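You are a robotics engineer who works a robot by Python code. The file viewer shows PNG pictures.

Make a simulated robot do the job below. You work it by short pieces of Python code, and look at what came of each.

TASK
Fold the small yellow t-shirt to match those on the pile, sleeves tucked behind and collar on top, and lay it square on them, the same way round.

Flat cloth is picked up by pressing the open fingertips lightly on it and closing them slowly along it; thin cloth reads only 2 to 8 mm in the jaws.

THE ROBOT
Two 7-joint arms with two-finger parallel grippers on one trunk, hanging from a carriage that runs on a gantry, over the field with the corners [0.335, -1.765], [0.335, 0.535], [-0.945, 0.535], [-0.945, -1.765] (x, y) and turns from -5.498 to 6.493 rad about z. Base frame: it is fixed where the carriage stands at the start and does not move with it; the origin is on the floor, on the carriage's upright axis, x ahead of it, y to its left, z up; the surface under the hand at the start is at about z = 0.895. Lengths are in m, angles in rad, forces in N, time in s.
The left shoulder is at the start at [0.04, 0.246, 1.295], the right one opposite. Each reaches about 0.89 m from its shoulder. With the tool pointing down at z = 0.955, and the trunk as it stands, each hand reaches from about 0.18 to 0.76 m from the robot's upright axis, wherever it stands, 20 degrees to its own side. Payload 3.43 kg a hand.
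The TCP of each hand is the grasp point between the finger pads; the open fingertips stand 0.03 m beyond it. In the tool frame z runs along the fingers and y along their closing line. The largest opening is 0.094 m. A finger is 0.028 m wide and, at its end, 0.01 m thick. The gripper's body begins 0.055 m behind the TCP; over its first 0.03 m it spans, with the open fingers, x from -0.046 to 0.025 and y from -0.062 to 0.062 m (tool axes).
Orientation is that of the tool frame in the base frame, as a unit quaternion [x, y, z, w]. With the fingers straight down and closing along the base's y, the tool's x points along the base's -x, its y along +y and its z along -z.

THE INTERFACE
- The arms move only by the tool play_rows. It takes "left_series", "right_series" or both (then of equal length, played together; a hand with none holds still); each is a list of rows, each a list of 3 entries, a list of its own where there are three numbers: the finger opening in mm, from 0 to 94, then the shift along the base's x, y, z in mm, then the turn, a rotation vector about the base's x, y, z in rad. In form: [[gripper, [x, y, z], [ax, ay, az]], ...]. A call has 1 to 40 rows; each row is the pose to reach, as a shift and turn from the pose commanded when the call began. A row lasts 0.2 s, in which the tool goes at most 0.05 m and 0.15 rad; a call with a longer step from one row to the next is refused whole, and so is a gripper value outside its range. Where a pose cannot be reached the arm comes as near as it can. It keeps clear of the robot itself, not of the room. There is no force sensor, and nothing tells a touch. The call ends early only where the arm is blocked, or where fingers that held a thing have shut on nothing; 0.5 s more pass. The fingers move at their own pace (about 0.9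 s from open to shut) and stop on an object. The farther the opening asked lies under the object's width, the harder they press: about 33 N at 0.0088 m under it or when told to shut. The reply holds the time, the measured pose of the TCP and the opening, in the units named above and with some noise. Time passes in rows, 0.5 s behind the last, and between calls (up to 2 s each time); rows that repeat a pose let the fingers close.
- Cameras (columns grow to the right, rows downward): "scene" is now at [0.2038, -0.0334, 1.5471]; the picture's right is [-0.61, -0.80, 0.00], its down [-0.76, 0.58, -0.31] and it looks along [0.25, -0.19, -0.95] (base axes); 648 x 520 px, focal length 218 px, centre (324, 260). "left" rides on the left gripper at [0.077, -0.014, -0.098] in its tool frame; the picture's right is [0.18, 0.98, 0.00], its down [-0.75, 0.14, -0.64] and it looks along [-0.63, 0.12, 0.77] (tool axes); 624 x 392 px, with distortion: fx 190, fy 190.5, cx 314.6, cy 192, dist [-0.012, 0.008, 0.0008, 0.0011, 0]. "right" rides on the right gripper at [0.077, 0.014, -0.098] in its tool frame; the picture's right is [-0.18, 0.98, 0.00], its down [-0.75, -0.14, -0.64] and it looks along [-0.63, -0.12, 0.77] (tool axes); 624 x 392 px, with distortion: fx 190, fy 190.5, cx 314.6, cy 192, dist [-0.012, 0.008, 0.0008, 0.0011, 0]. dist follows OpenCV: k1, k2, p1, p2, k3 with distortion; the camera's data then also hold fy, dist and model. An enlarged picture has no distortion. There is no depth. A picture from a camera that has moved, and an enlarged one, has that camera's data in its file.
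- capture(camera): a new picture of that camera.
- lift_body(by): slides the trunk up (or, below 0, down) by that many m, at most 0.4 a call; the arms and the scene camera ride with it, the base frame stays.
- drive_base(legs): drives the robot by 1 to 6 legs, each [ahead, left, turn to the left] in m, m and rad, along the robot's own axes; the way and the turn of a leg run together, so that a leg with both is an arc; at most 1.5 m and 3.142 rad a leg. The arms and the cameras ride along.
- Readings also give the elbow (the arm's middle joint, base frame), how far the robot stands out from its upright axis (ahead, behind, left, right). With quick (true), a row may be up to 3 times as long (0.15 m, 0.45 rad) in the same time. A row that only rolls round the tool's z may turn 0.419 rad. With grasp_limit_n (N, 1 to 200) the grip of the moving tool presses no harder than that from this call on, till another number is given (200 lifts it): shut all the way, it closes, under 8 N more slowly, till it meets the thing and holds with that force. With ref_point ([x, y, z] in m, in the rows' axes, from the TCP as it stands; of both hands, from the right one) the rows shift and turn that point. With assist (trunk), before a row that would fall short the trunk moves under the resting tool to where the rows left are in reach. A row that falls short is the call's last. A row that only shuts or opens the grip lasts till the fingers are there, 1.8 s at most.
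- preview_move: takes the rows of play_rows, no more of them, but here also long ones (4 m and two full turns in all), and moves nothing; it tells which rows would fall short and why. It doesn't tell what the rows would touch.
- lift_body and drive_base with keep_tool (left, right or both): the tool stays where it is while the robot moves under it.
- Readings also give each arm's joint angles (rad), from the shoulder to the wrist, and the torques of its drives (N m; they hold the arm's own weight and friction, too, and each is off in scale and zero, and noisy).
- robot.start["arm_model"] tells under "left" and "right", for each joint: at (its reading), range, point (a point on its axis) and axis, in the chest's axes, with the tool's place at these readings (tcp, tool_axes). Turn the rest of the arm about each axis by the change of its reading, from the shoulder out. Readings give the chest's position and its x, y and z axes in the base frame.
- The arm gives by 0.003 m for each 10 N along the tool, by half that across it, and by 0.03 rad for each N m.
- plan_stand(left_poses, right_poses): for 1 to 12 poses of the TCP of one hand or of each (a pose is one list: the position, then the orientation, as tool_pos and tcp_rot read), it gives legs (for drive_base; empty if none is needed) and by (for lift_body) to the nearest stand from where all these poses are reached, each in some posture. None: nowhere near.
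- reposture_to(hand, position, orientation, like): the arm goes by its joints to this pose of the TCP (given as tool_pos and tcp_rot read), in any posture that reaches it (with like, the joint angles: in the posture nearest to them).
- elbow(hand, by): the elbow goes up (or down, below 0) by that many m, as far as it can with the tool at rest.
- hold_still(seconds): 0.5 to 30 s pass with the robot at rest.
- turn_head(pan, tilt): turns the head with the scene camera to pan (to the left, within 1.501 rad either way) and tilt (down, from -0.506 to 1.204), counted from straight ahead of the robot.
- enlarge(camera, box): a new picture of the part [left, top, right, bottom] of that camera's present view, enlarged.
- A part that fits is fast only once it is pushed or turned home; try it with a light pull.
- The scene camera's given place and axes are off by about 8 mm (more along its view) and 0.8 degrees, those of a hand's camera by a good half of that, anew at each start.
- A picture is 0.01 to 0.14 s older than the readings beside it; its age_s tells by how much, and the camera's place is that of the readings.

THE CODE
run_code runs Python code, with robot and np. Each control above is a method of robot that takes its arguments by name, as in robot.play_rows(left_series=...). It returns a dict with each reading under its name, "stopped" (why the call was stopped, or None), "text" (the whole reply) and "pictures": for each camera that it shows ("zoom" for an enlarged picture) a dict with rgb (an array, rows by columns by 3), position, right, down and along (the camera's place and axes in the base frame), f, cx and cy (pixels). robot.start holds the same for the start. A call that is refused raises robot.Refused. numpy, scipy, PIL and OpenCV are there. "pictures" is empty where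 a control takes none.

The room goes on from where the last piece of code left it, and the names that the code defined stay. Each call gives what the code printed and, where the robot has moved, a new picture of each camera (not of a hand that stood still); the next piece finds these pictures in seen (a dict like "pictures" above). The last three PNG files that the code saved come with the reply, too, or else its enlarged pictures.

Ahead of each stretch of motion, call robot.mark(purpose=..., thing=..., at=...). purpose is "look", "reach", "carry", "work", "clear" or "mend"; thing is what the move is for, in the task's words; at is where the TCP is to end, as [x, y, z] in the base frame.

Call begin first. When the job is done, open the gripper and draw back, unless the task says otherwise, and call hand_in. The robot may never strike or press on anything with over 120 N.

Request:
begin()

```text
The code runs in /workdir/runs/start0.
clock: 0.0
left_tool_pos: [0.5352, -0.0017, 1.1746]
left_tcp_rot: [-0.001, 1.0, -0.001, 0.001]
left_width: 0.094
left_joint angles: [2.105, 0.009, -1.977, 1.262, -1.361, 0.627, 2.782]
left_joint torques: [22.47, 2.28, 8.92, -7.01, 0.0, 0.0, 0.46]
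left_elbow: [0.338, 0.22, 1.457]
right_tool_pos: [0.3729, -0.3552, 1.1576]
right_tcp_rot: [0.0, 1.0, 0.0, 0.001]
right_width: 0.094
right_joint angles: [-0.288, 2.227, 0.394, 2.22, -1.183, 0.504, 2.548]
right_joint torques: [10.66, 9.21, 7.0, -4.08, 0.02, -0.05, 0.11]
right_elbow: [0.129, -0.507, 1.494]
trunk travel left (down, up): [-0.528, 0.253]
robot x, y, heading: [0.0016, 0.0001, 0.0]
stands out: [0.59, 0.09, 0.31, 0.59]
chest position: [0.0, 0.0, 1.2948]
chest axes: [[1.0, 0.0, 0.0], [0.0, 1.0, 0.0], [0.0, 0.0, 1.0]]
head pan, tilt: [-0.651, 1.253]
at 0 s; pictures: scene, right, left
```

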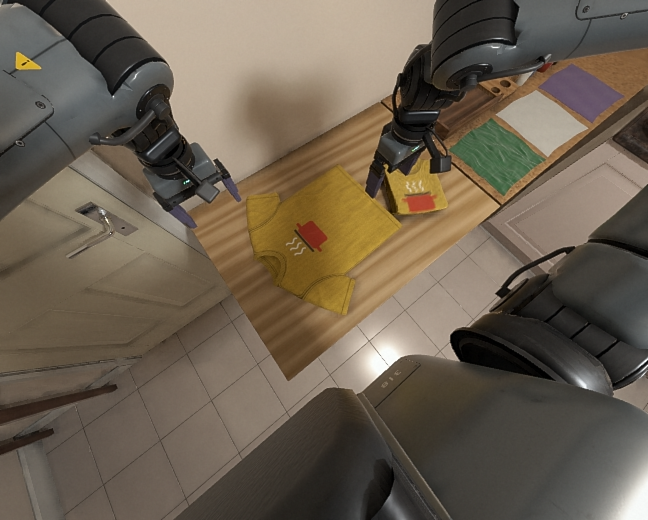

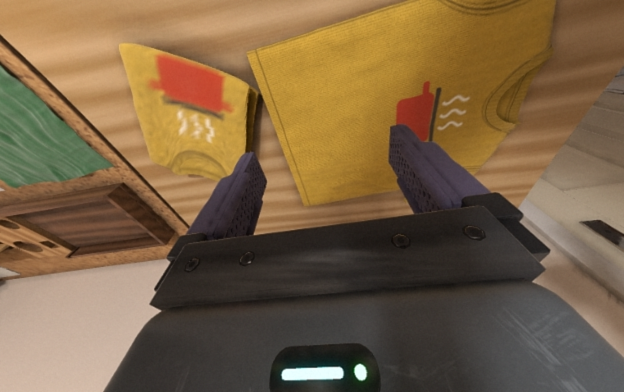

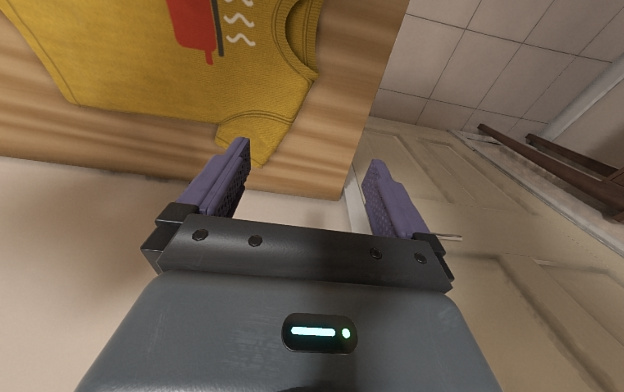

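```python
import json
from PIL import Image
print(robot.start.keys())
print(json.dumps(robot.start["arm_model"],default=lambda o:o.tolist())[:3000])
for k,v in robot.start['pictures'].items():
    print(k,{a:b for a,b in v.items() if a!='rgb'})
Z1=robot.enlarge(camera="scene",box=[225,140,425,330])
Z2=robot.enlarge(camera="scene",box=[365,140,465,230])
Z3=robot.enlarge(camera="right",box=[100,20,290,200])
for z in (Z1,Z2,Z3):
    print({a:(b if a!='rgb' else b.shape) for a,b in z['pictures']['zoom'].items()})
```

```text
dict_keys(['stopped', 'text', 'clock', 'left_tool_pos', 'left_tcp_rot', 'left_width', 'left_joint angles', 'left_joint torques', 'left_elbow', 'right_tool_pos', 'right_tcp_rot', 'right_width', 'right_joint angles', 'right_joint torques', 'right_elbow', 'trunk travel left (down, up)', 'robot x, y, heading', 'stands out', 'chest position', 'chest axes', 'head pan, tilt', 'pictures', 'arm_model'])
{"left": {"at": [2.10452, 0.00873, -1.97763, 1.26275, -1.36188, 0.62588, 2.78188], "range": [[-1.15192, 2.96706], [-0.40143, 2.56563], [-2.56563, 2.56563], [0.03491, 2.51327], [-1.46608, 1.46608], [-2.00713, 2.00713], [-3.00197, 3.00197]], "point": [[0.04, 0.1732, 0.0], [0.04, 0.2462, 0.0], [0.1275, 0.2471, 0.0517], [0.3382, 0.2204, 0.1618], [0.4919, -0.0176, 0.1331], [0.5348, -0.0015, 0.0698], [0.5349, -0.0015, 0.0148]], "axis": [[0.0, -1.0, 0.0], [-0.5087, 0.0, 0.861], [-0.8609, -0.0087, -0.5087], [0.4642, 0.3956, -0.7925], [-0.7573, -0.2867, -0.5868], [-0.3531, 0.9356, -0.0015], [-0.0017, 0.001, 1.0]], "slides": [false, false, false, false, false, false, false], "tcp": [0.5351, -0.0017, -0.1202], "tool_axes": [[-1.0, -0.0012, -0.0017], [-0.0012, 1.0, -0.001], [0.0017, -0.001, -1.0]]}, "right": {"at": [-0.28728, 2.22739, 0.39462, 2.21971, -1.18351, 0.50527, 2.54905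], "range": [[-1.15192, 2.96706], [-0.40143, 2.56563], [-2.56563, 2.56563], [0.03491, 2.51327], [-1.46608, 1.46608], [-2.00713, 2.00713], [-3.00197, 3.00197]], "point": [[0.04, -0.1732, 0.0], [0.04, -0.2462, 0.0], [0.0576, -0.3267, 0.0595], [0.129, -0.5072, 0.1993], [0.3412, -0.3341, 0.1212], [0.3726, -0.3552, 0.0528], [0.3727, -0.3552, -0.0022]], "axis": [[0.0, -1.0, 0.0], [-0.959, 0.0, 0.2833], [0.1729, -0.7921, 0.5854], [-0.1615, 0.5635, 0.8102], [0.725, -0.4893, 0.4848], [0.559, 0.8292, 0.0009], [0.0013, 0.0002, -1.0]], "slides": [false, false, false, false, false, false, false], "tcp": [0.3729, -0.3552, -0.1372], "tool_axes": [[-1.0, 0.0005, -0.0013], [0.0005, 1.0, 0.0002], [0.0013, 0.0002, -1.0]]}}
scene {'position': array([ 0.2038, -0.0334,  1.5471]), 'right': array([-0.6058, -0.7956,  0.    ]), 'down': array([-0.7558,  0.5755, -0.3124]), 'along': array([ 0.2485, -0.1892, -0.95  ]), 'f': 218.3, 'cx': 324.0, 'cy': 260.0, 'age_s': 0.101}
right {'position': array([ 0.2953, -0.3411,  1.2555]), 'right': array([ 1.838e-01,  9.830e-01, -8.000e-04]), 'down': array([ 0.7524, -0.1402,  0.6436]), 'along': array([ 0.6325, -0.1189, -0.7653]), 'f': 190.0, 'cx': 314.6, 'cy': 192.0, 'fy': 190.5, 'dist': array([-0.012 ,  0.008 ,  0.0008,  0.0011,  0.    ]), 'model': 'radial', 'age_s': 0.071}
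left {'position': array([ 0.459 , -0.0158,  1.2725]), 'right': array([-0.186 ,  0.9825, -0.0025]), 'down': array([0.7519, 0.144 , 0.6433]), 'along': array([ 0.6325,  0.1179, -0.7656]), 'f': 190.0, 'cx': 314.6, 'cy': 192.0, 'fy': 190.5, 'dist': array([-0.012 ,  0.008 ,  0.0008,  0.0011,  0.    ]), 'model': 'radial', 'age_s': 0.092}
{'position': array([ 0.2038, -0.0334,  1.5471]), 'right': array([-0.6058, -0.7956,  0.    ]), 'down': array([-0.7558,  0.5755, -0.3124]), 'along': array([ 0.2485, -0.1892, -0.95  ]), 'f': 597.5, 'cx': 321.3, 'cy': 328.4, 'age_s': 0.101, 'rgb': (520, 648, 3)}
{'position': array([ 0.2038, -0.0334,  1.5471]), 'right': array([-0.6058, -0.7956,  0.    ]), 'down': array([-0.7558,  0.5755, -0.3124]), 'along': array([ 0.2485, -0.1892, -0.95  ]), 'f': 1261.3, 'cx': -201.8, 'cy': 693.3, 'age_s': 0.101, 'rgb': (520, 648, 3)}
{'position': array([ 0.2953, -0.3411,  1.2555]), 'right': array([ 1.838e-01,  9.830e-01, -8.000e-04]), 'down': array([ 0.7524, -0.1402,  0.6436]), 'along': array([ 0.6325, -0.1189, -0.7653]), 'f': 408.4, 'cx': 570.3, 'cy': 371.2, 'age_s': 0.071, 'rgb': (388, 624, 3)}
at 0 s; pictures: 002_zoom.png, 003_zoom.png, 004_zoom.png
```

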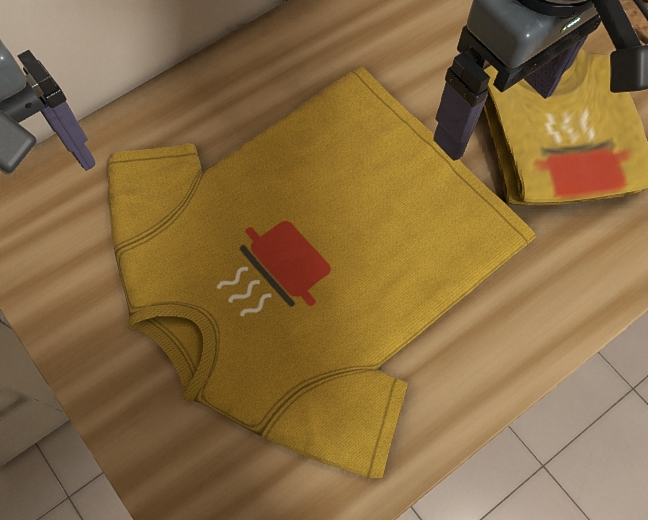

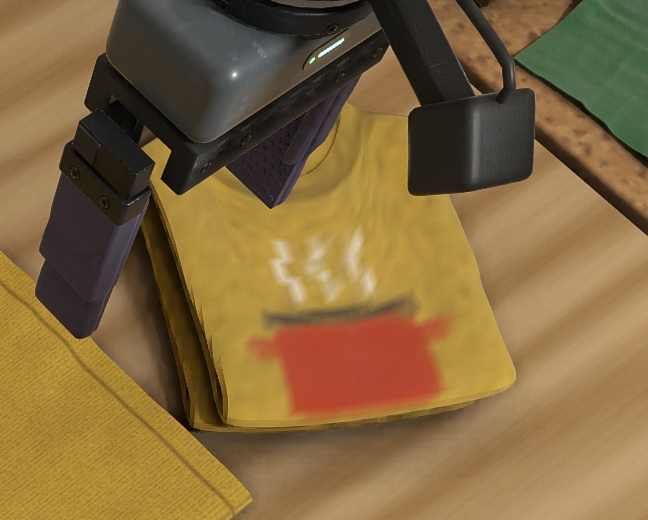

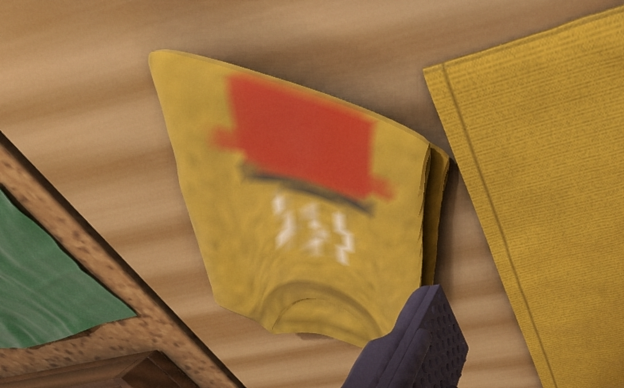

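```python
import cv2
from PIL import Image, ImageDraw
def proj(cam,P):
    P=np.asarray(P,float); d=P-np.asarray(cam['position'])
    x=d@np.asarray(cam['right']); y=d@np.asarray(cam['down']); z=d@np.asarray(cam['along'])
    z=np.where(z<1e-3,np.nan,z)
    x=x/z;y=y/z
    if cam.get('dist') is not None:
        k1,k2,p1,p2,k3=cam['dist']; r2=x*x+y*y; f=1+k1*r2+k2*r2*r2+k3*r2**3
        x,y=x*f+2*p1*x*y+p2*(r2+2*x*x), y*f+p1*(r2+2*y*y)+2*p2*x*y
    return np.stack([cam['cx']+cam['f']*x, cam['cy']+cam.get('fy',cam['f'])*y],-1)
def ray(cam,u,v):
    x=(u-cam['cx'])/cam['f']; y=(v-cam['cy'])/cam.get('fy',cam['f'])
    if cam.get('dist') is not None:
        p=cv2.undistortPoints(np.array([[[x,y]]],float),np.eye(3),np.array(cam['dist'],float))[0,0]; x,y=p
    d=x*np.asarray(cam['right'])+y*np.asarray(cam['down'])+np.asarray(cam['along'])
    return np.asarray(cam['position']),d/np.linalg.norm(d)
def onz(cam,u,v,z=0.895):
    o,d=ray(cam,u,v); return o+d*(z-o[2])/d[2]
def tri(*obs):
    A=np.zeros((3,3));b=np.zeros(3);R=[]
    for cam,u,v in obs:
        o,d=ray(cam,u,v);M=np.eye(3)-np.outer(d,d);A+=M;b+=M@o;R.append((o,M))
    p=np.linalg.solve(A,b); return p,[round(float(np.linalg.norm(M@(p-o))),4) for o,M in R]
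def ortho(cam,z=0.897,xr=(0.1,0.7),yr=(-0.65,0.1),s=1400,grid=0.05,name=None):
    # image: up=+x, left=+y
    W=int((yr[1]-yr[0])*s);H=int((xr[1]-xr[0])*s)
    vv,uu=np.mgrid[0:H,0:W]
    P=np.stack([xr[1]-vv/s,yr[1]-uu/s,np.full(uu.shape,z)],-1)
    q=np.nan_to_num(proj(cam,P),nan=-10).astype(np.float32)
    im=cv2.remap(cam['rgb'],q[...,0],q[...,1],cv2.INTER_CUBIC)
    I=Image.fromarray(im);D=ImageDraw.Draw(I,'RGBA')
    if grid:
        for x in np.arange(np.ceil(xr[0]/grid)*grid,xr[1],grid):
            v=(xr[1]-x)*s;D.line([(0,v),(W,v)],fill=(0,255,255,70));D.text((2,v),f"{x:.2f}",fill=(0,0,255,255))
        for y in np.arange(np.ceil(yr[0]/grid)*grid,yr[1],grid):
            u=(yr[1]-y)*s;D.line([(u,0),(u,H)],fill=(0,255,255,70));D.text((u+2,2),f"{y:.2f}",fill=(0,0,255,255))
    if name:I.save(name)
    return I
S0=robot.start['pictures']
z1=Z1['pictures']['zoom'];z2=Z2['pictures']['zoom'];z3=Z3['pictures']['zoom']
ortho(z1,name='o1.png');ortho(S0['right'],name='o2.png');ortho(S0['left'],name='o3.png')
print('hem near',tri((z1,535,238),(z3,424,69)),onz(z1,535,238),onz(z3,424,69))
print('hem far',tri((z1,362,67),(S0['right'],303,206),(S0['left'],71,104)))
print('pile corner R',tri((z2,515,383),(z3,151,53)))
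print('pile corner L',tri((z2,228,424),(z3,429,143)))
print('pile corner L low',tri((z2,192,428),(z3,449,157)))
print('handle far',tri((z1,248,229),(S0['left'],210,64)))
print('handle near',tri((z1,313,304),(S0['right'],426,82)))
```

```text
hem near (array([ 0.3045173 , -0.44687632,  0.88715862]), [0.007, 0.007]) [ 0.30939595 -0.43851662  0.895     ] [ 0.29817857 -0.44777437  0.895     ]
hem far (array([ 0.63807434, -0.43551742,  0.89624698]), [0.0053, 0.0032, 0.0073])
pile corner R (array([ 0.26367741, -0.57808971,  0.9500123 ]), [0.0073, 0.0073])
pile corner L (array([ 0.3463523 , -0.45775993,  0.90650713]), [0.0052, 0.0052])
pile corner L low (array([ 0.36246933, -0.45391473,  0.88302536]), [0.0054, 0.0054])
handle far (array([ 0.52436083, -0.16952082,  0.91195963]), [0.0044, 0.0044])
handle near (array([ 0.39575468, -0.17220438,  0.90182515]), [0.0059, 0.0059])
at 0 s; pictures: o1.png, o2.png, o3.png
```

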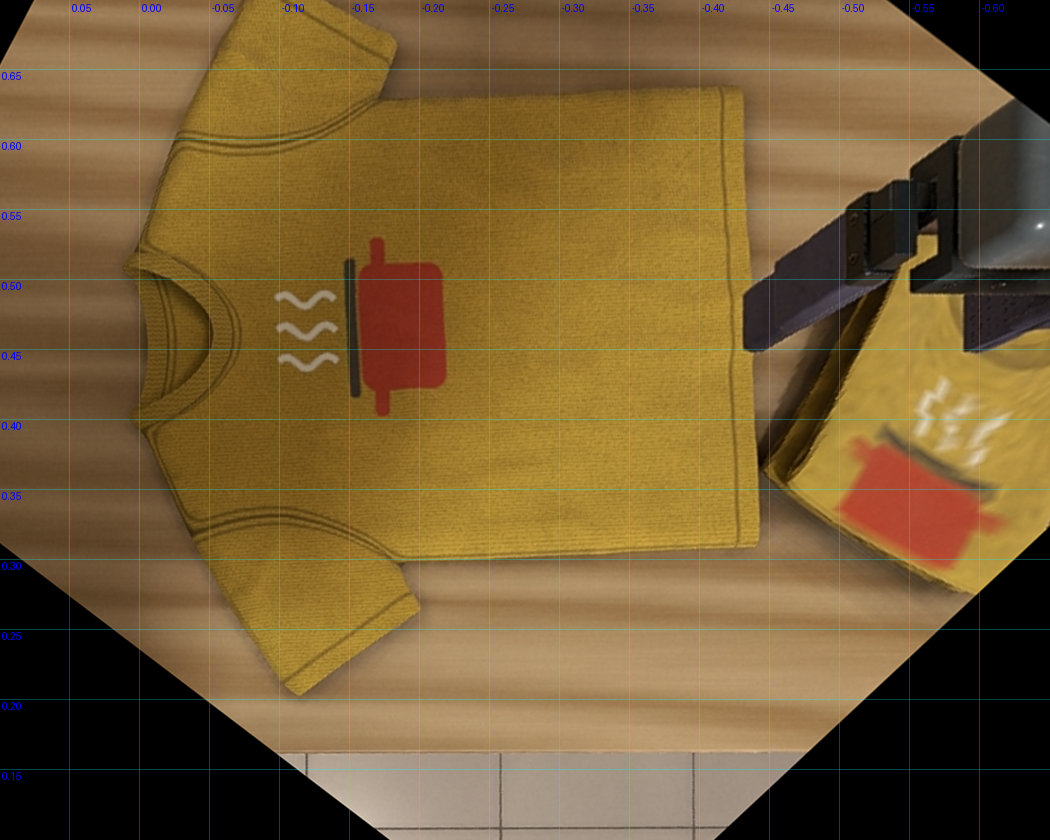

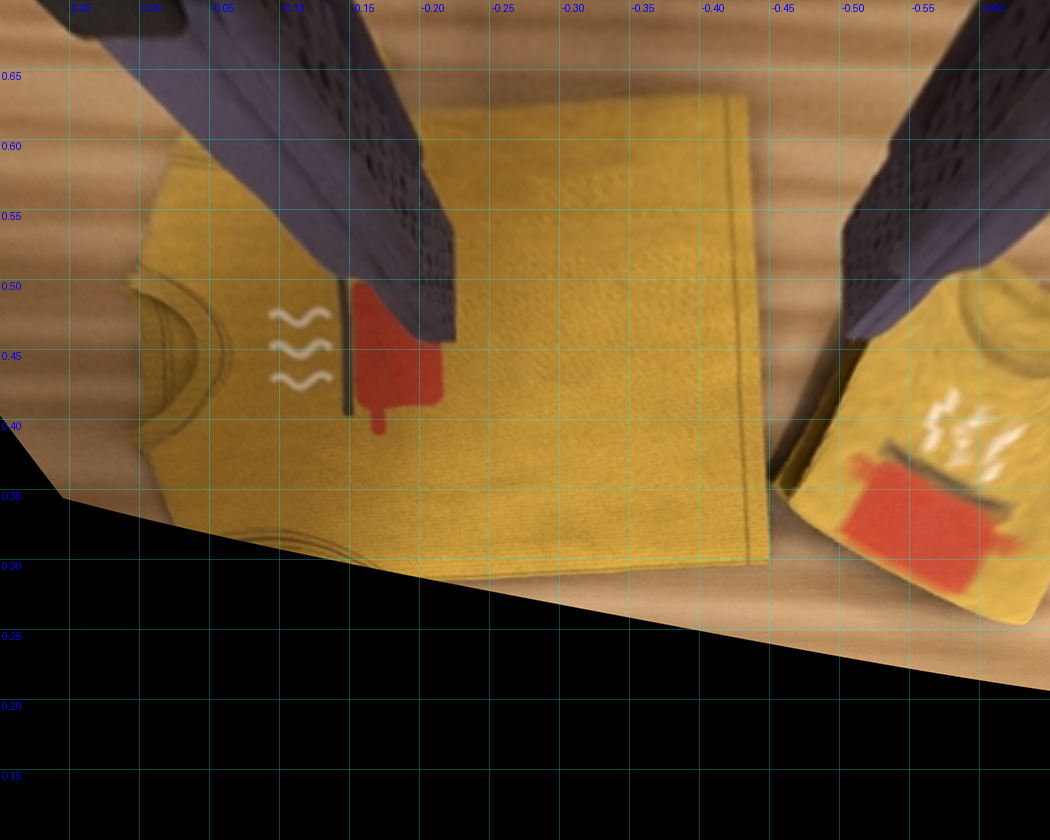

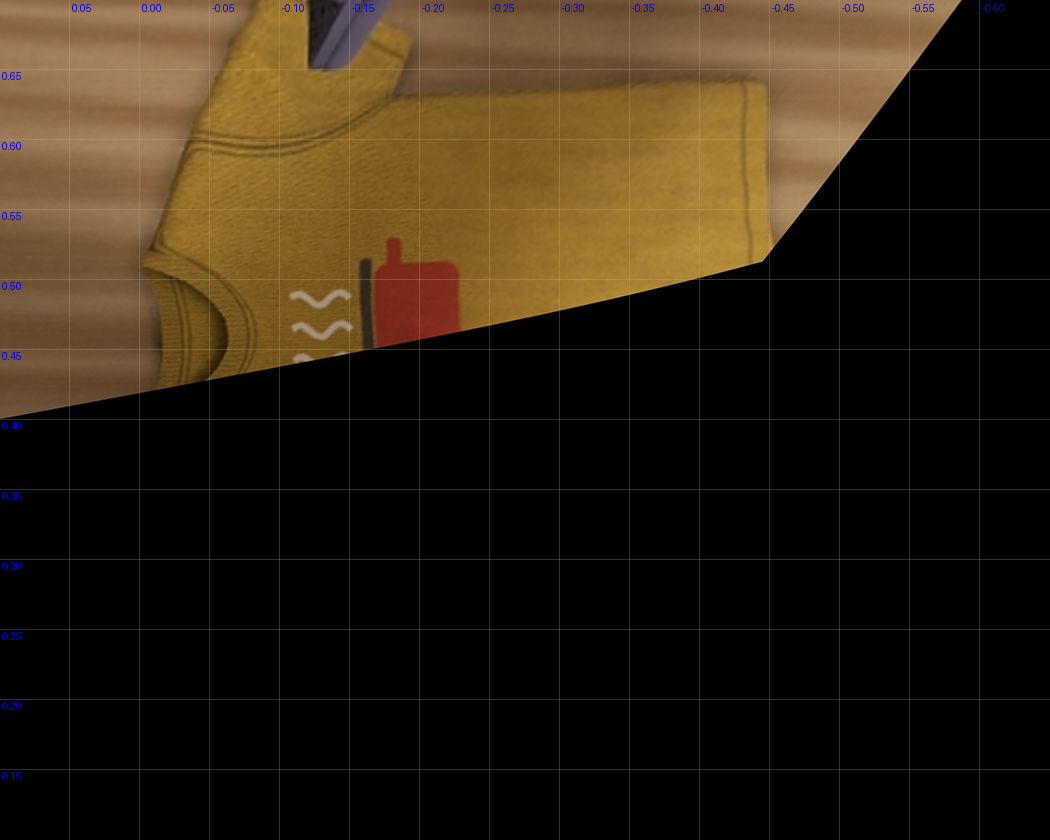

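```python
Z4=robot.enlarge(camera="scene",box=[170,70,520,390]); z4=Z4['pictures']['zoom']
ortho(z4,xr=(0.05,0.9),yr=(-0.95,0.25),s=900,name='o1.png')
ortho(z2,z=0.925,xr=(0.2,0.6),yr=(-0.78,-0.38),s=2000,name='o2.png')
ortho(z3,z=0.925,xr=(0.2,0.6),yr=(-0.78,-0.38),s=2000,name='o3.png')
```

```text
at 0 s; pictures: o1.png, o2.png, o3.png
```

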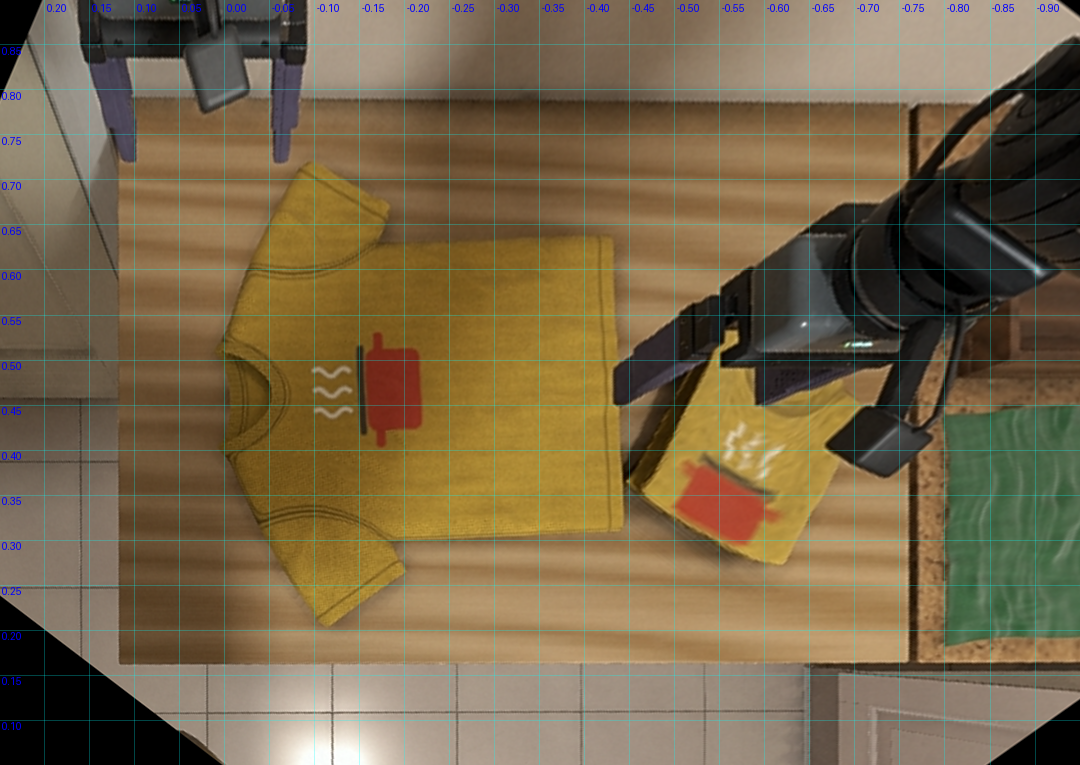

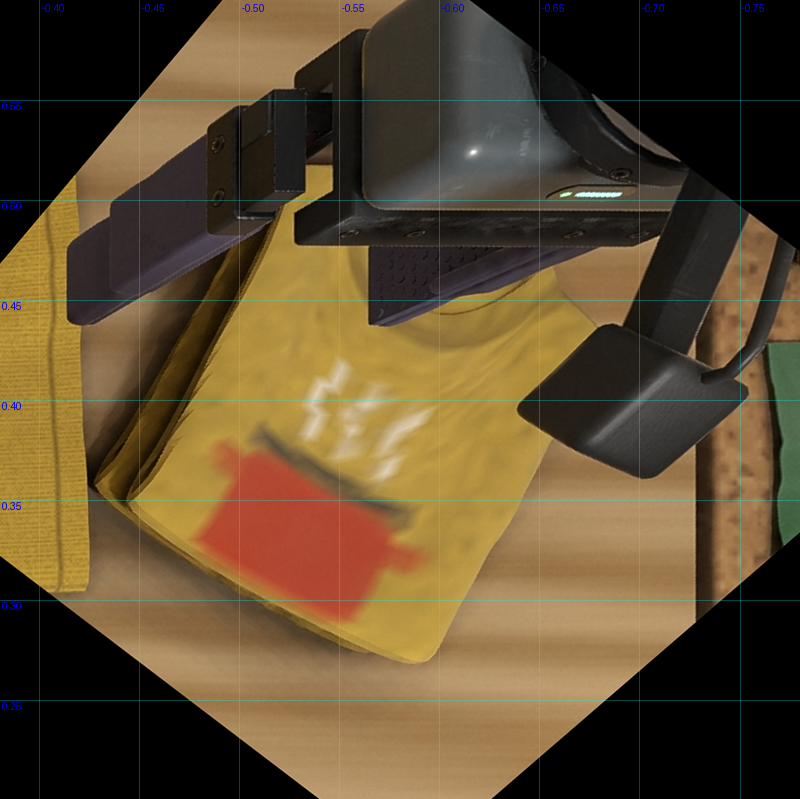

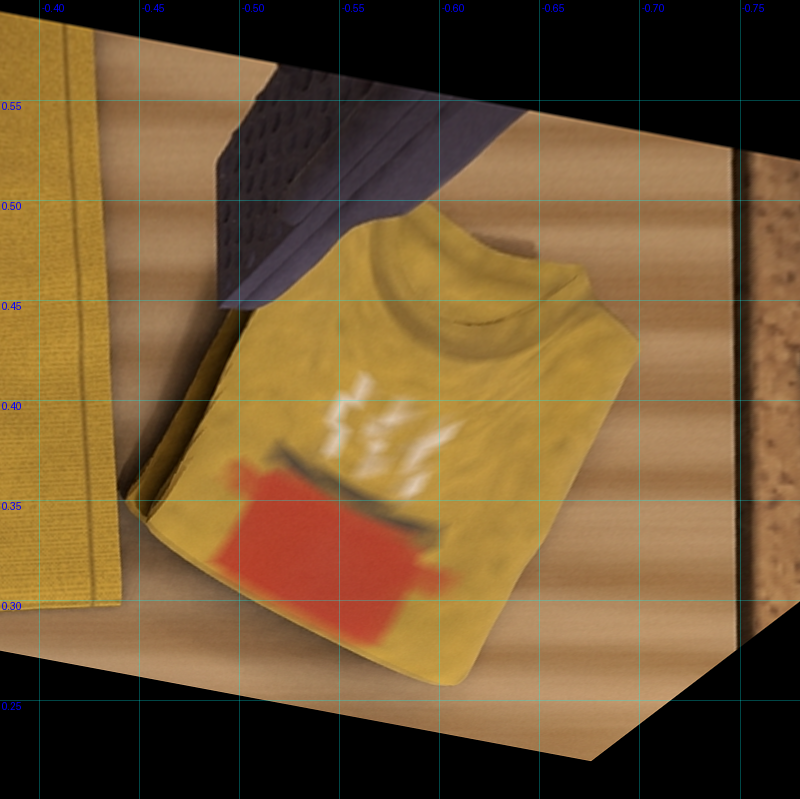

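```python
from scipy.spatial.transform import Rotation as Rot
from scipy.optimize import least_squares
AM=robot.start['arm_model']
def fk(h,q,allp=False):
    m=AM[h];R=np.eye(3);t=np.zeros(3);pts=[]
    for i in range(7):
        a=np.array(m['axis'][i]);a=a/np.linalg.norm(a);p=np.array(m['point'][i])
        pts.append(R@p+t)
        Ri=Rot.from_rotvec(a*(q[i]-m['at'][i])).as_matrix()
        t=R@(p-Ri@p)+t;R=R@Ri
    T=np.array(m['tool_axes']).T
    if allp: return R@np.array(m['tcp'])+t,R@T,np.array(pts)
    return R@np.array(m['tcp'])+t,R@T
R0=Rot.from_quat([0,1,0,0])
def ori(yaw,tilt=0,tdir=0):
    # yaw (deg) from default; tilt (deg): wrist leans toward azimuth tdir (deg)
    ax=np.array([-np.sin(np.radians(tdir)),np.cos(np.radians(tdir)),0])
    return Rot.from_rotvec(ax*np.radians(tilt))*Rot.from_euler('z',yaw,degrees=True)*R0
def ik(h,p,R,q0,base):
    bx,by,bz,hd=base;Rb=Rot.from_euler('z',hd,degrees=True)
    pc=Rb.inv().apply(np.array(p)-[bx,by,bz]);Rc=(Rb.inv()*R).as_matrix()
    rg=np.array(AM[h]['range']);mid=rg.mean(1);hw=(rg[:,1]-rg[:,0])/2
    def f(q):
        a,B=fk(h,q);return np.r_[(a-pc)*100,Rot.from_matrix(B@Rc.T).as_rotvec()*30,0.3*((q-mid)/hw)**5]
    s=least_squares(f,np.clip(q0,rg[:,0]+1e-3,rg[:,1]-1e-3),bounds=(rg[:,0],rg[:,1]),max_nfev=40)
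    r=f(s.x);return s.x,np.linalg.norm(r[:6]),np.min(np.minimum(s.x-rg[:,0],rg[:,1]-s.x))
keys={'left':[([0.54,-0.035,0.925],ori(-90)),([0.36,-0.035,1.115],ori(-90)),([0.54,-0.035,0.925],ori(-90,35,0)),([0.365,-0.035,0.925],ori(-90)),([0.54,-0.035,1.115],ori(-90)),([0.365,-0.035,0.925],ori(-90,35,180))],
'right':[([0.555,-0.42,0.925],ori(90)),([0.38,-0.42,1.115],ori(90)),([0.555,-0.42,0.925],ori(90,35,0)),([0.38,-0.42,0.925],ori(90)),([0.555,-0.42,1.115],ori(90)),([0.38,-0.42,0.925],ori(90,35,180))]}
import time;t=time.time()
for base in [(0,0,1.295,0),(0,-0.22,1.295,0),(0.07,-0.22,1.295,0),(0,-0.22,1.4,0),(0.07,-0.22,1.4,0),(0.12,-0.22,1.45,0),(0.07,-0.22,1.5,0)]:
    out=[]
    for h in keys:
        q=np.array(AM[h]['at'])
        for p,R in keys[h]:
            q,e,mg=ik(h,p,R,q,base);out.append(f"{mg:.2f}{'!' if e>0.3 else ''}")
    print(base,out)
print(time.time()-t)
robot.enlarge(camera="left",box=[250,0,354,90]);robot.enlarge(camera="right",box=[225,35,329,120]);robot.enlarge(camera="scene",box=[250,235,360,323])
```

```text
(0, 0, 1.295, 0) ['0.29', '0.42', '0.00!', '0.36', '0.30', '0.13', '0.00!', '0.36', '0.00!', '0.29', '0.12', '0.30']
(0, -0.22, 1.295, 0) ['0.33', '0.19', '0.00!', '0.31', '0.28', '0.14', '0.00!', '0.12', '0.00!', '0.00!', '0.00!', '0.00!']
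(0.07, -0.22, 1.295, 0) ['0.33', '0.00!', '0.13', '0.16', '0.29', '0.00!', '0.00!', '0.01', '0.00!', '0.00!', '0.00', '0.00!']
(0, -0.22, 1.4, 0) ['0.37', '0.24', '0.00!', '0.36', '0.30', '0.37', '0.00!', '0.07', '0.00!', '0.00!', '0.00!', '0.00!']
(0.07, -0.22, 1.4, 0) ['0.37', '0.01', '0.07', '0.34', '0.31', '0.00', '0.00!', '0.06', '0.00!', '0.00!', '0.00!', '0.00!']
(0.12, -0.22, 1.45, 0) ['0.40', '0.00!', '0.23', '0.38', '0.31', '0.00', '0.00!', '0.00!', '0.00!', '0.00!', '0.00!', '0.00!']
(0.07, -0.22, 1.5, 0) ['0.44', '0.18', '0.00!', '0.50', '0.33', '0.60', '0.00!', '0.00!', '0.00!', '0.00!', '0.00!', '0.00!']
2.3822262287139893
at 0 s; pictures: 006_zoom.png, 007_zoom.png, 008_zoom.png
```

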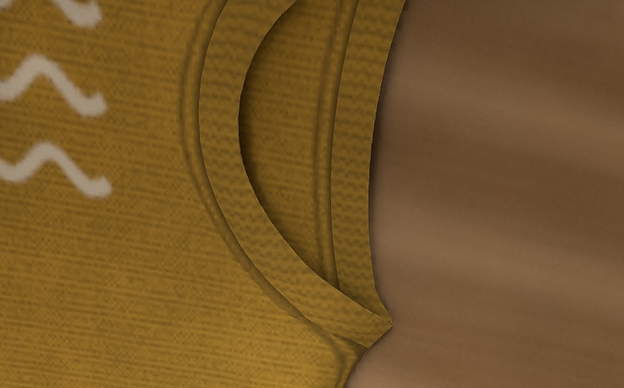

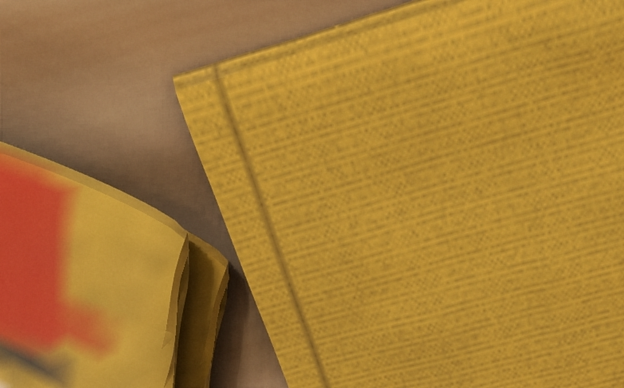

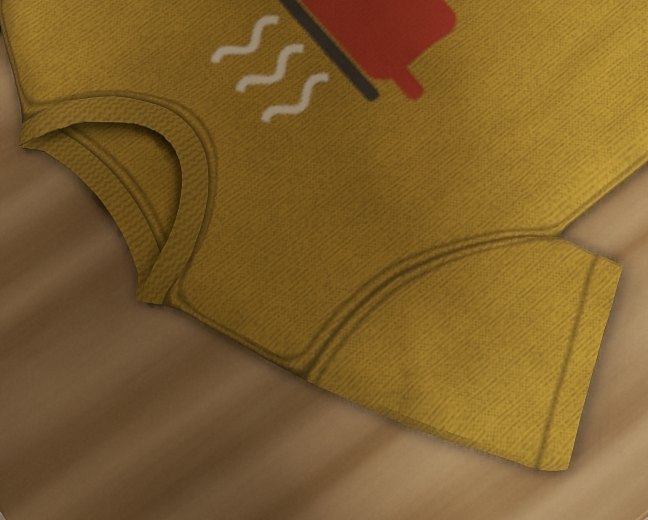

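```python
def slerp(Ra,Rb,s): return Rot.from_rotvec((Rb*Ra.inv()).as_rotvec()*s)*Ra
def chain(h,ks,base,q=None,n=3):
    q=np.array(AM[h]['at']) if q is None else q
    a,B=fk(h,q);Rb=Rot.from_euler('z',base[3],degrees=True)
    p0=Rb.apply(a)+base[:3];Ra=Rb*Rot.from_matrix(B);out=[];qs=[]
    for p,R in ks:
        p=np.array(p)
        for s in np.arange(1,n+1)/n:
            q,e,mg=ik(h,p0+(p-p0)*s,slerp(Ra,R,s),q,base)
        p0,Ra=p,R;out.append(f"{mg:.2f}{'!' if e>0.3 else ''}");qs.append(q)
    return out,qs
keys={'left':[([0.54,-0.035,0.925],ori(-90)),([0.36,-0.035,1.115],ori(-90)),([0.53,-0.035,0.925],ori(-90,30,0)),([0.365,-0.035,0.925],ori(-90)),([0.54,-0.035,1.115],ori(-90)),([0.375,-0.035,0.925],ori(-90,30,180))],
'right':[([0.555,-0.42,0.925],ori(90)),([0.38,-0.42,1.115],ori(90)),([0.545,-0.42,0.925],ori(90,30,0)),([0.38,-0.42,0.925],ori(90)),([0.555,-0.42,1.115],ori(90)),([0.39,-0.42,0.925],ori(90,30,180))]}
for base in [(0,0,1.295,0),(0,-0.22,1.295,0),(0.04,-0.22,1.295,0),(0.07,-0.22,1.295,0),(0.04,-0.22,1.36,0),(0.07,-0.22,1.4,0),(0.1,-0.22,1.45,0),(0.07,-0.22,1.5,0),(0.12,-0.22,1.52,0)]:
    print(base,[chain(h,keys[h],base)[0] for h in keys])
o,qs=chain('right',keys['right'],(0.07,-0.22,1.4,0));print(np.round(qs,2))
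o,qs=chain('left',keys['left'],(0.07,-0.22,1.4,0));print(np.round(qs,2))
```

```text
(0, 0, 1.295, 0) [['0.29', '0.42', '0.00!', '0.36', '0.30', '0.22'], ['0.00!', '0.36', '0.00!', '0.29', '0.12', '0.31']]
(0, -0.22, 1.295, 0) [['0.33', '0.19', '0.00', '0.31', '0.28', '0.18'], ['0.00!', '0.12', '0.00!', '0.00!', '0.00!', '0.00!']]
(0.04, -0.22, 1.295, 0) [['0.33', '0.05', '0.18', '0.25', '0.28', '0.08'], ['0.00!', '0.11', '0.00!', '0.00!', '0.00', '0.00!']]
(0.07, -0.22, 1.295, 0) [['0.33', '0.00!', '0.24', '0.16', '0.29', '0.01'], ['0.00!', '0.01', '0.00!', '0.00!', '0.00', '0.00!']]
(0.04, -0.22, 1.36, 0) [['0.35', '0.07', '0.19', '0.32', '0.30', '0.24'], ['0.00!', '0.12', '0.00!', '0.00!', '0.00!', '0.00!']]
(0.07, -0.22, 1.4, 0) [['0.37', '0.01', '0.24', '0.34', '0.31', '0.27'], ['0.00!', '0.06', '0.00!', '0.00!', '0.00!', '0.00!']]
(0.1, -0.22, 1.45, 0) [['0.40', '0.00', '0.26', '0.38', '0.32', '0.39'], ['0.00!', '0.02', '0.00!', '0.00!', '0.00!', '0.00!']]
(0.07, -0.22, 1.5, 0) [['0.44', '0.18', '0.00', '0.45', '0.33', '0.59'], ['0.00!', '0.00!', '0.00!', '0.00!', '0.00!', '0.00!']]
(0.12, -0.22, 1.52, 0) [['0.46', '0.10', '0.26', '0.49', '0.33', '0.61'], ['0.00!', '0.00!', '0.00!', '0.00!', '0.00!', '0.00!']]
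[[-1.15  2.57  0.45  1.93 -0.5   0.04  1.19]
 [-1.    2.46  0.82  2.46 -1.01  0.02  1.61]
 [-1.15  2.57  0.48  1.82 -0.65  0.5   1.17]
 [-1.15  2.57  0.33  2.27 -0.45 -0.23  1.3 ]
 [-1.15  2.57  0.92  1.84 -1.08  0.23  1.21]
 [-1.15  2.57  0.17  2.4  -0.11 -0.79  1.08]]
[[ 1.36  0.55 -1.93  1.54 -1.1  -0.17  0.99]
 [ 1.97  0.71 -2.1   2.5  -1.18 -0.02  1.71]
 [ 1.43  0.18 -2.28  0.99 -1.23  0.66  0.79]
 [ 1.26  0.73 -1.99  2.1  -1.13 -0.51  1.31]
 [ 1.92  0.58 -2.11  1.87 -1.16  0.18  1.25]
 [ 0.55  1.01 -1.65  2.25  0.14 -1.24 -0.09]]
at 0 s; pictures: none, as the robot has not moved
```

```python
rng=np.random.default_rng(0)
rg=np.array(AM['right']['range'])
base=(0.05,-0.22,1.36,0);sol=[]
for i in range(25):
    q,e,mg=ik('right',[0.555,-0.42,1.0],ori(90),rng.uniform(rg[:,0],rg[:,1]),base)
    if e<0.3: sol.append(q);print(np.round(q,2),round(mg,2),np.round(fk('right',q,True)[2][3],2))
```

```text
[ 1.69  0.56 -2.06  1.64 -1.14  0.07  1.07] 0.32 [ 0.34 -0.4   0.02]
[ 1.69  0.56 -2.06  1.64 -1.14  0.07  1.07] 0.32 [ 0.34 -0.4   0.02]
[ 1.69  0.56 -2.06  1.64 -1.14  0.07  1.07] 0.32 [ 0.34 -0.4   0.02]
[ 1.69  0.56 -2.06  1.64 -1.14  0.07  1.07] 0.32 [ 0.34 -0.4   0.02]
at 0 s; pictures: none, as the robot has not moved
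```

```python
qR=np.array([1.69,0.56,-2.06,1.64,-1.14,0.07,1.07])
for base in [(0,0,1.295,0),(0.0,-0.1,1.295,0),(0,-0.22,1.295,0),(0.03,-0.22,1.295,0),(0.03,-0.22,1.36,0),(0.05,-0.22,1.4,0),(0.07,-0.22,1.47,0),(0.09,-0.22,1.5,0)]:
    print(base,chain('left',keys['left'],base)[0],chain('right',keys['right'],base,qR)[0])
print(robot.plan_stand(left_poses=[list(p)+list(R.as_quat()) for p,R in keys['left']],right_poses=[list(p)+list(R.as_quat()) for p,R in keys['right']])['text'])
```

```text
(0, 0, 1.295, 0) ['0.29', '0.42', '0.00!', '0.36', '0.30', '0.22'] ['0.29', '0.00', '0.00!', '0.23', '0.15', '0.31']
(0.0, -0.1, 1.295, 0) ['0.33', '0.34', '0.00!', '0.36', '0.32', '0.27'] ['0.30', '0.12', '0.00!', '0.26', '0.20', '0.21']
(0, -0.22, 1.295, 0) ['0.33', '0.19', '0.00', '0.31', '0.28', '0.18'] ['0.32', '0.26', '0.00!', '0.31', '0.27', '0.21']
(0.03, -0.22, 1.295, 0) ['0.33', '0.09', '0.15', '0.28', '0.28', '0.10'] ['0.32', '0.15', '0.08', '0.30', '0.27', '0.13']
(0.03, -0.22, 1.36, 0) ['0.35', '0.10', '0.14', '0.33', '0.30', '0.26'] ['0.35', '0.16', '0.02', '0.33', '0.29', '0.28']
(0.05, -0.22, 1.4, 0) ['0.37', '0.07', '0.21', '0.35', '0.31', '0.30'] ['0.37', '0.13', '0.12', '0.35', '0.30', '0.32']
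(0.07, -0.22, 1.47, 0) ['0.41', '0.12', '0.19', '0.41', '0.32', '0.49'] ['0.42', '0.17', '0.01', '0.42', '0.32', '0.50']
(0.09, -0.22, 1.5, 0) ['0.44', '0.13', '0.24', '0.45', '0.33', '0.57'] ['0.44', '0.17', '0.06', '0.46', '0.33', '0.57']
legs: [[0.075, -0.075, 0.0]]
by: 0.0
at 0 s; pictures: scene
```

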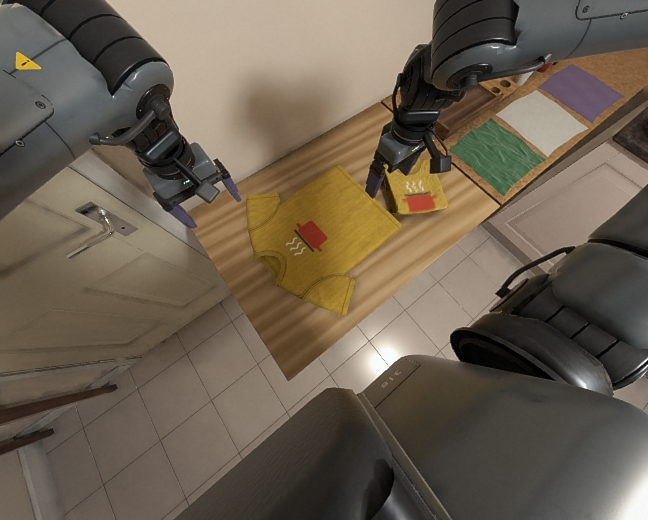

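```python
robot.mark(purpose="reach",thing="small yellow t-shirt",at=[0.535,-0.002,1.175])
r=robot.drive_base(legs=[[0.04,-0.2,0.0]],keep_tool="left")
print(r['text'])
```

```text
clock: 4.6
left_tool_pos: [0.5342, 0.0005, 1.1744]
left_tcp_rot: [-0.002, 1.0, 0.0, 0.001]
left_width: 0.094
left_joint angles: [2.204, 0.576, -2.023, 1.752, -1.398, 0.496, 2.672]
left_joint torques: [20.41, -1.91, 10.67, -5.49, 0.0, 0.0, 0.52]
left_elbow: [0.328, 0.208, 1.461]
right_tool_pos: [0.4139, -0.5536, 1.1574]
right_tcp_rot: [-0.002, 1.0, 0.0, 0.001]
right_width: 0.094
right_joint angles: [-0.286, 2.227, 0.394, 2.22, -1.183, 0.506, 2.548]
right_joint torques: [10.37, 9.98, 6.9, -4.1, 0.05, 0.0, 0.08]
right_elbow: [0.171, -0.707, 1.494]
trunk travel left (down, up): [-0.528, 0.253]
robot x, y, heading: [0.0365, -0.2024, -0.001]
stands out: [0.55, 0.09, 0.49, 0.59]
chest position: [0.04, -0.1996, 1.2945]
chest axes: [[1.0, 0.0032, -0.0001], [-0.0032, 1.0, 0.0003], [0.0001, -0.0003, 1.0]]
head pan, tilt: [-0.651, 1.253]
at 5 s; pictures: scene, right
```

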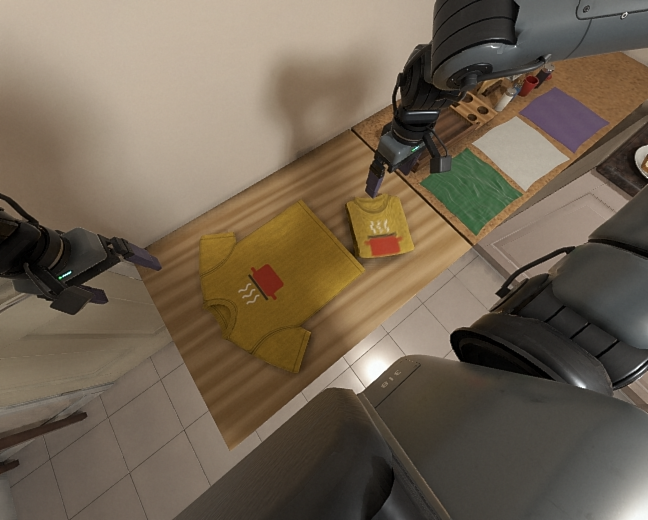

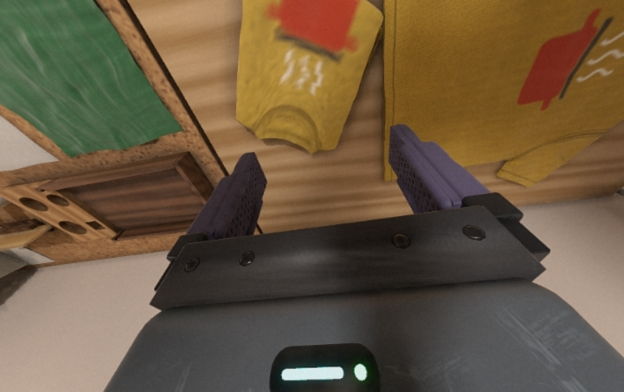

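```python
S1=dict(seen)
S1['left']=robot.capture(camera='left')['pictures']['left']
def zoom(cam,box): return robot.enlarge(camera=cam,box=box)['pictures']['zoom']
za=zoom('scene',[165,190,400,380]);zb=zoom('scene',[325,180,433,267]);zc=zoom('right',[190,0,440,160])
for k in S1: print(k,{a:b for a,b in S1[k].items() if a in('position','right','down','along')})
```

```text
scene {'position': array([ 0.244 , -0.2325,  1.5468]), 'right': array([-6.033e-01, -7.975e-01, -1.000e-04]), 'down': array([-0.7576,  0.5732, -0.3121]), 'along': array([ 0.249 , -0.1882, -0.9501])}
right {'position': array([ 0.3364, -0.5397,  1.2554]), 'right': array([ 1.807e-01,  9.836e-01, -2.000e-04]), 'down': array([ 0.753 , -0.1382,  0.6433]), 'along': array([ 0.6327, -0.1164, -0.7656])}
left {'position': array([ 0.458 , -0.0139,  1.2723]), 'right': array([-0.189 ,  0.982 , -0.0015]), 'down': array([0.7514, 0.1456, 0.6435]), 'along': array([ 0.6322,  0.1205, -0.7654])}
at 5 s; pictures: 014_zoom.png, 015_zoom.png, 016_zoom.png
```

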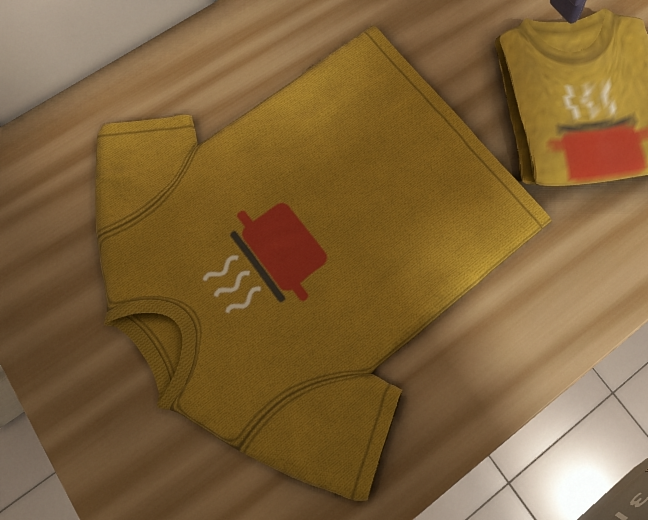

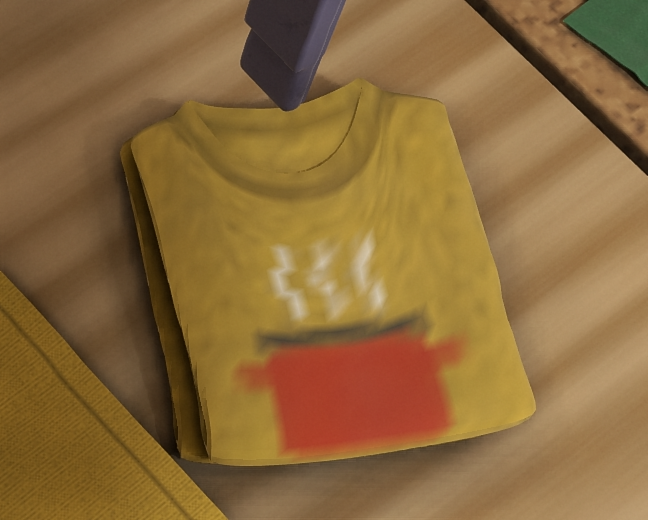

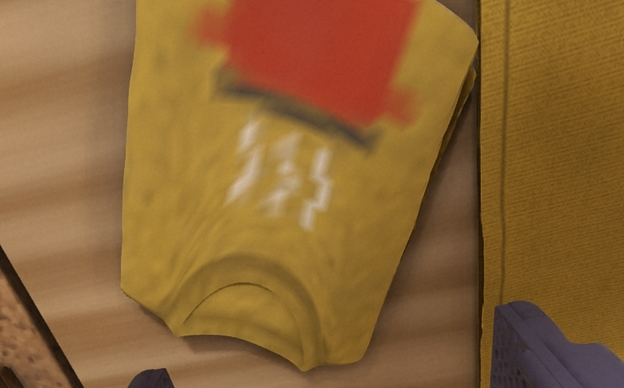

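```python
CORR={'scene':np.zeros(6),'left':np.zeros(6),'right':np.zeros(6)}
def cc(cam,kind,c=None):
    c=CORR[kind] if c is None else c
    M=np.stack([cam['right'],cam['down'],cam['along']],1);M2=M@Rot.from_rotvec(c[:3]).as_matrix()
    o=dict(cam);o['position']=np.asarray(cam['position'])+M@c[3:];o['right'],o['down'],o['along']=M2.T;return o
def patch(cam,p,half,s=1500):
    n=int(half*s);vv,uu=np.mgrid[-n:n+1,-n:n+1]
    P=np.stack([p[0]-vv/s,p[1]-uu/s,np.full(uu.shape,p[2])],-1)
    q=np.nan_to_num(proj(cam,P),nan=-10).astype(np.float32);H,W=cam['rgb'].shape[:2]
    ok=((q[...,0]>0)&(q[...,0]<W-1)&(q[...,1]>0)&(q[...,1]<H-1))
    im=cv2.remap(cam['rgb'],q[...,0],q[...,1],cv2.INTER_CUBIC).astype(np.float32)+8
    f=np.log(im);f=cv2.GaussianBlur(f,(0,0),1.5)-cv2.GaussianBlur(f,(0,0),12)
    return f,ok
def match(ref,cam,p,half=0.016,srch=0.02,s=1500):
    T,ok=patch(ref,p,half,s);I,ok2=patch(cam,p,half+srch,s)
    if not ok.all(): return None
    m=cv2.matchTemplate(I,T,cv2.TM_CCOEFF_NORMED);_,mx,_,(u,v)=cv2.minMaxLoc(m)
    if mx<0.75 or u in(0,m.shape[1]-1) or v in(0,m.shape[0]-1) or not ok2[v:v+T.shape[0],u:u+T.shape[1]].all(): return None
    du=0.5*(m[v,u-1]-m[v,u+1])/(m[v,u-1]-2*m[v,u]+m[v,u+1]);dv=0.5*(m[v-1,u]-m[v+1,u])/(m[v-1,u]-2*m[v,u]+m[v+1,u])
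    c=(m.shape[0]-1)/2
    return proj(cam,[p[0]-(v+dv-c)/s,p[1]-(u+du-c)/s,p[2]]),mx
LM={'hemN':(552,221),'hemF':(376,27),'apF':(199,146),'apN':(373,372),'slNt':(367,501),'slNu':(403,391),'slFt':(101,123),'slFu':(191,114),'colF':(106,322),'colN':(163,405),'hF':(241,213),'hN':(304,298),'pot1':(287,204),'pot2':(327,258),'st1':(206,278),'st3':(229,309),'lidF':(234,234),'lidN':(282,299),'shN':(240,449),'shF':(99,236)}
P0={k:onz(za,*v,0.899) for k,v in LM.items()}
PL={'pst1':(280,275),'pst3':(370,280),'phL':(250,376),'phR':(450,350),'plidL':(268,340),'plidR':(415,325),'pcolR':(362,85),'pcolL':(190,105),'pshR':(442,102)}
P0.update({k:onz(zb,*v,0.93) for k,v in PL.items()})
views=[('scene',z1),('scene',z2),('right',S0['right']),('right',z3),('left',S0['left']),('right',S1['right']),('right',zc),('left',S1['left'])]
OBS=[]
for k,p in P0.items():
    ref=zb if k in PL else za;l=[]
    for i,(kind,cam) in enumerate(views):
        m=match(ref,cam,p)
        if m is not None: OBS.append((k,kind,cam,m[0]));l.append(i)
    if l: OBS.append((k,'scene',ref,proj(ref,p)))
    print(k,l,end='; ')
def BA(OBS,P0,fixed={}):
    names=sorted({o[0] for o in OBS if o[0] not in fixed});kinds=list(CORR)
    sig=np.r_[[0.008]*3,0.004,0.004,0.007,[0.005]*3,[0.003]*3,[0.005]*3,[0.003]*3]
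    def f(x):
        res=[]
        for k,kind,cam,uv in OBS:
            j=kinds.index(kind);c=cc(cam,kind,x[6*j:6*j+6])
            p=fixed[k] if k in fixed else x[18+3*names.index(k):21+3*names.index(k)]
            res+=list((proj(c,p)-uv)/cam['f']/0.002)
        return np.r_[res,x[:18]/sig]
    x0=np.r_[np.concatenate([CORR[k] for k in kinds]),np.concatenate([P0[k] for k in names])]
    s=least_squares(f,x0,loss='soft_l1',x_scale=0.01)
    for j,k in enumerate(kinds): CORR[k]=s.x[6*j:6*j+6]
    print('rms',np.sqrt(np.mean(s.fun[:-18]**2)),{k:np.round(v,4) for k,v in CORR.items()})
    return {k:s.x[18+3*i:21+3*i] for i,k in enumerate(names)}
PT=BA(OBS,P0)
for k,v in PT.items():print(k,np.round(v,4))
```

```text
hemN [0, 2, 3]; hemF [0, 2, 4, 5, 7]; apF [0, 4, 5, 7]; apN [0]; slNt []; slNu []; slFt [0]; slFu [0, 4, 5, 7]; colF [0, 2, 4, 7]; colN [0, 2]; hF [0, 4, 5, 7]; hN [0, 2]; pot1 [0, 4, 5, 7]; pot2 [0, 2, 5]; st1 [0, 2, 4, 7]; st3 [0, 2]; lidF [0, 4, 5, 7]; lidN [0, 2]; shN [0]; shF [0, 4, 7]; pst1 [0, 1, 2, 3, 5, 6]; pst3 [0, 1, 2, 3, 5, 6]; phL [0, 1, 2, 3, 5, 6]; phR [0, 1, 2, 3]; plidL [0, 1, 2, 3, 5, 6]; plidR [0, 1, 2, 3, 5, 6]; pcolR []; pcolL []; pshR [2, 3, 5, 6]; rms 0.554216172048533 {'scene': array([ 0.0016,  0.0115, -0.0022, -0.0011,  0.001 , -0.0034]), 'left': array([ 0.002 ,  0.0002,  0.0081,  0.0037, -0.0014, -0.003 ]), 'right': array([-0.0025, -0.0017,  0.0103, -0.0029,  0.0022,  0.0109])}
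apF [ 0.6249 -0.1782  0.8939]
apN [ 0.2933 -0.1925  0.8931]
colF [0.5065 0.0052 0.8956]
colN [ 0.3975 -0.0025  0.896 ]
hF [ 0.5209 -0.1736  0.904 ]
hN [ 0.3994 -0.1778  0.9006]
hemF [ 0.6297 -0.436   0.9013]
hemN [ 0.3045 -0.4478  0.8994]
lidF [ 0.5054 -0.1548  0.9017]
lidN [ 0.4126 -0.1585  0.9018]
phL [ 0.3668 -0.4977  0.9321]
phR [ 0.3166 -0.5929  0.9255]
plidL [ 0.377  -0.5192  0.9293]
plidR [ 0.3377 -0.587   0.9276]
pot1 [ 0.4998 -0.2202  0.9007]
pot2 [ 0.4207 -0.2221  0.9013]
pshR [ 0.4288 -0.6937  0.9275]
pst1 [ 0.4024 -0.5497  0.9277]
pst3 [ 0.3709 -0.5857  0.927 ]
shF [ 0.5956 -0.0331  0.8969]
shN [ 0.313  -0.0433  0.8955]
slFt [ 0.7214 -0.0987  0.8944]
slFu [ 0.6644 -0.1903  0.8986]
st1 [ 0.4825 -0.1048  0.8995]
st3 [ 0.4383 -0.1073  0.9005]
at 5 s; pictures: none, as the robot has not moved
```

```python
ortho(cc(za,'scene'),z=0.899,xr=(0.15,0.78),yr=(-0.55,0.08),s=1400,name='o1.png')
ortho(cc(zb,'scene'),z=0.927,xr=(0.2,0.6),yr=(-0.78,-0.38),s=2000,name='o2.png')
ortho(cc(zc,'right'),z=0.927,xr=(0.2,0.6),yr=(-0.78,-0.38),s=2000,name='o3.png')
```

```text
at 5 s; pictures: o1.png, o2.png, o3.png
```

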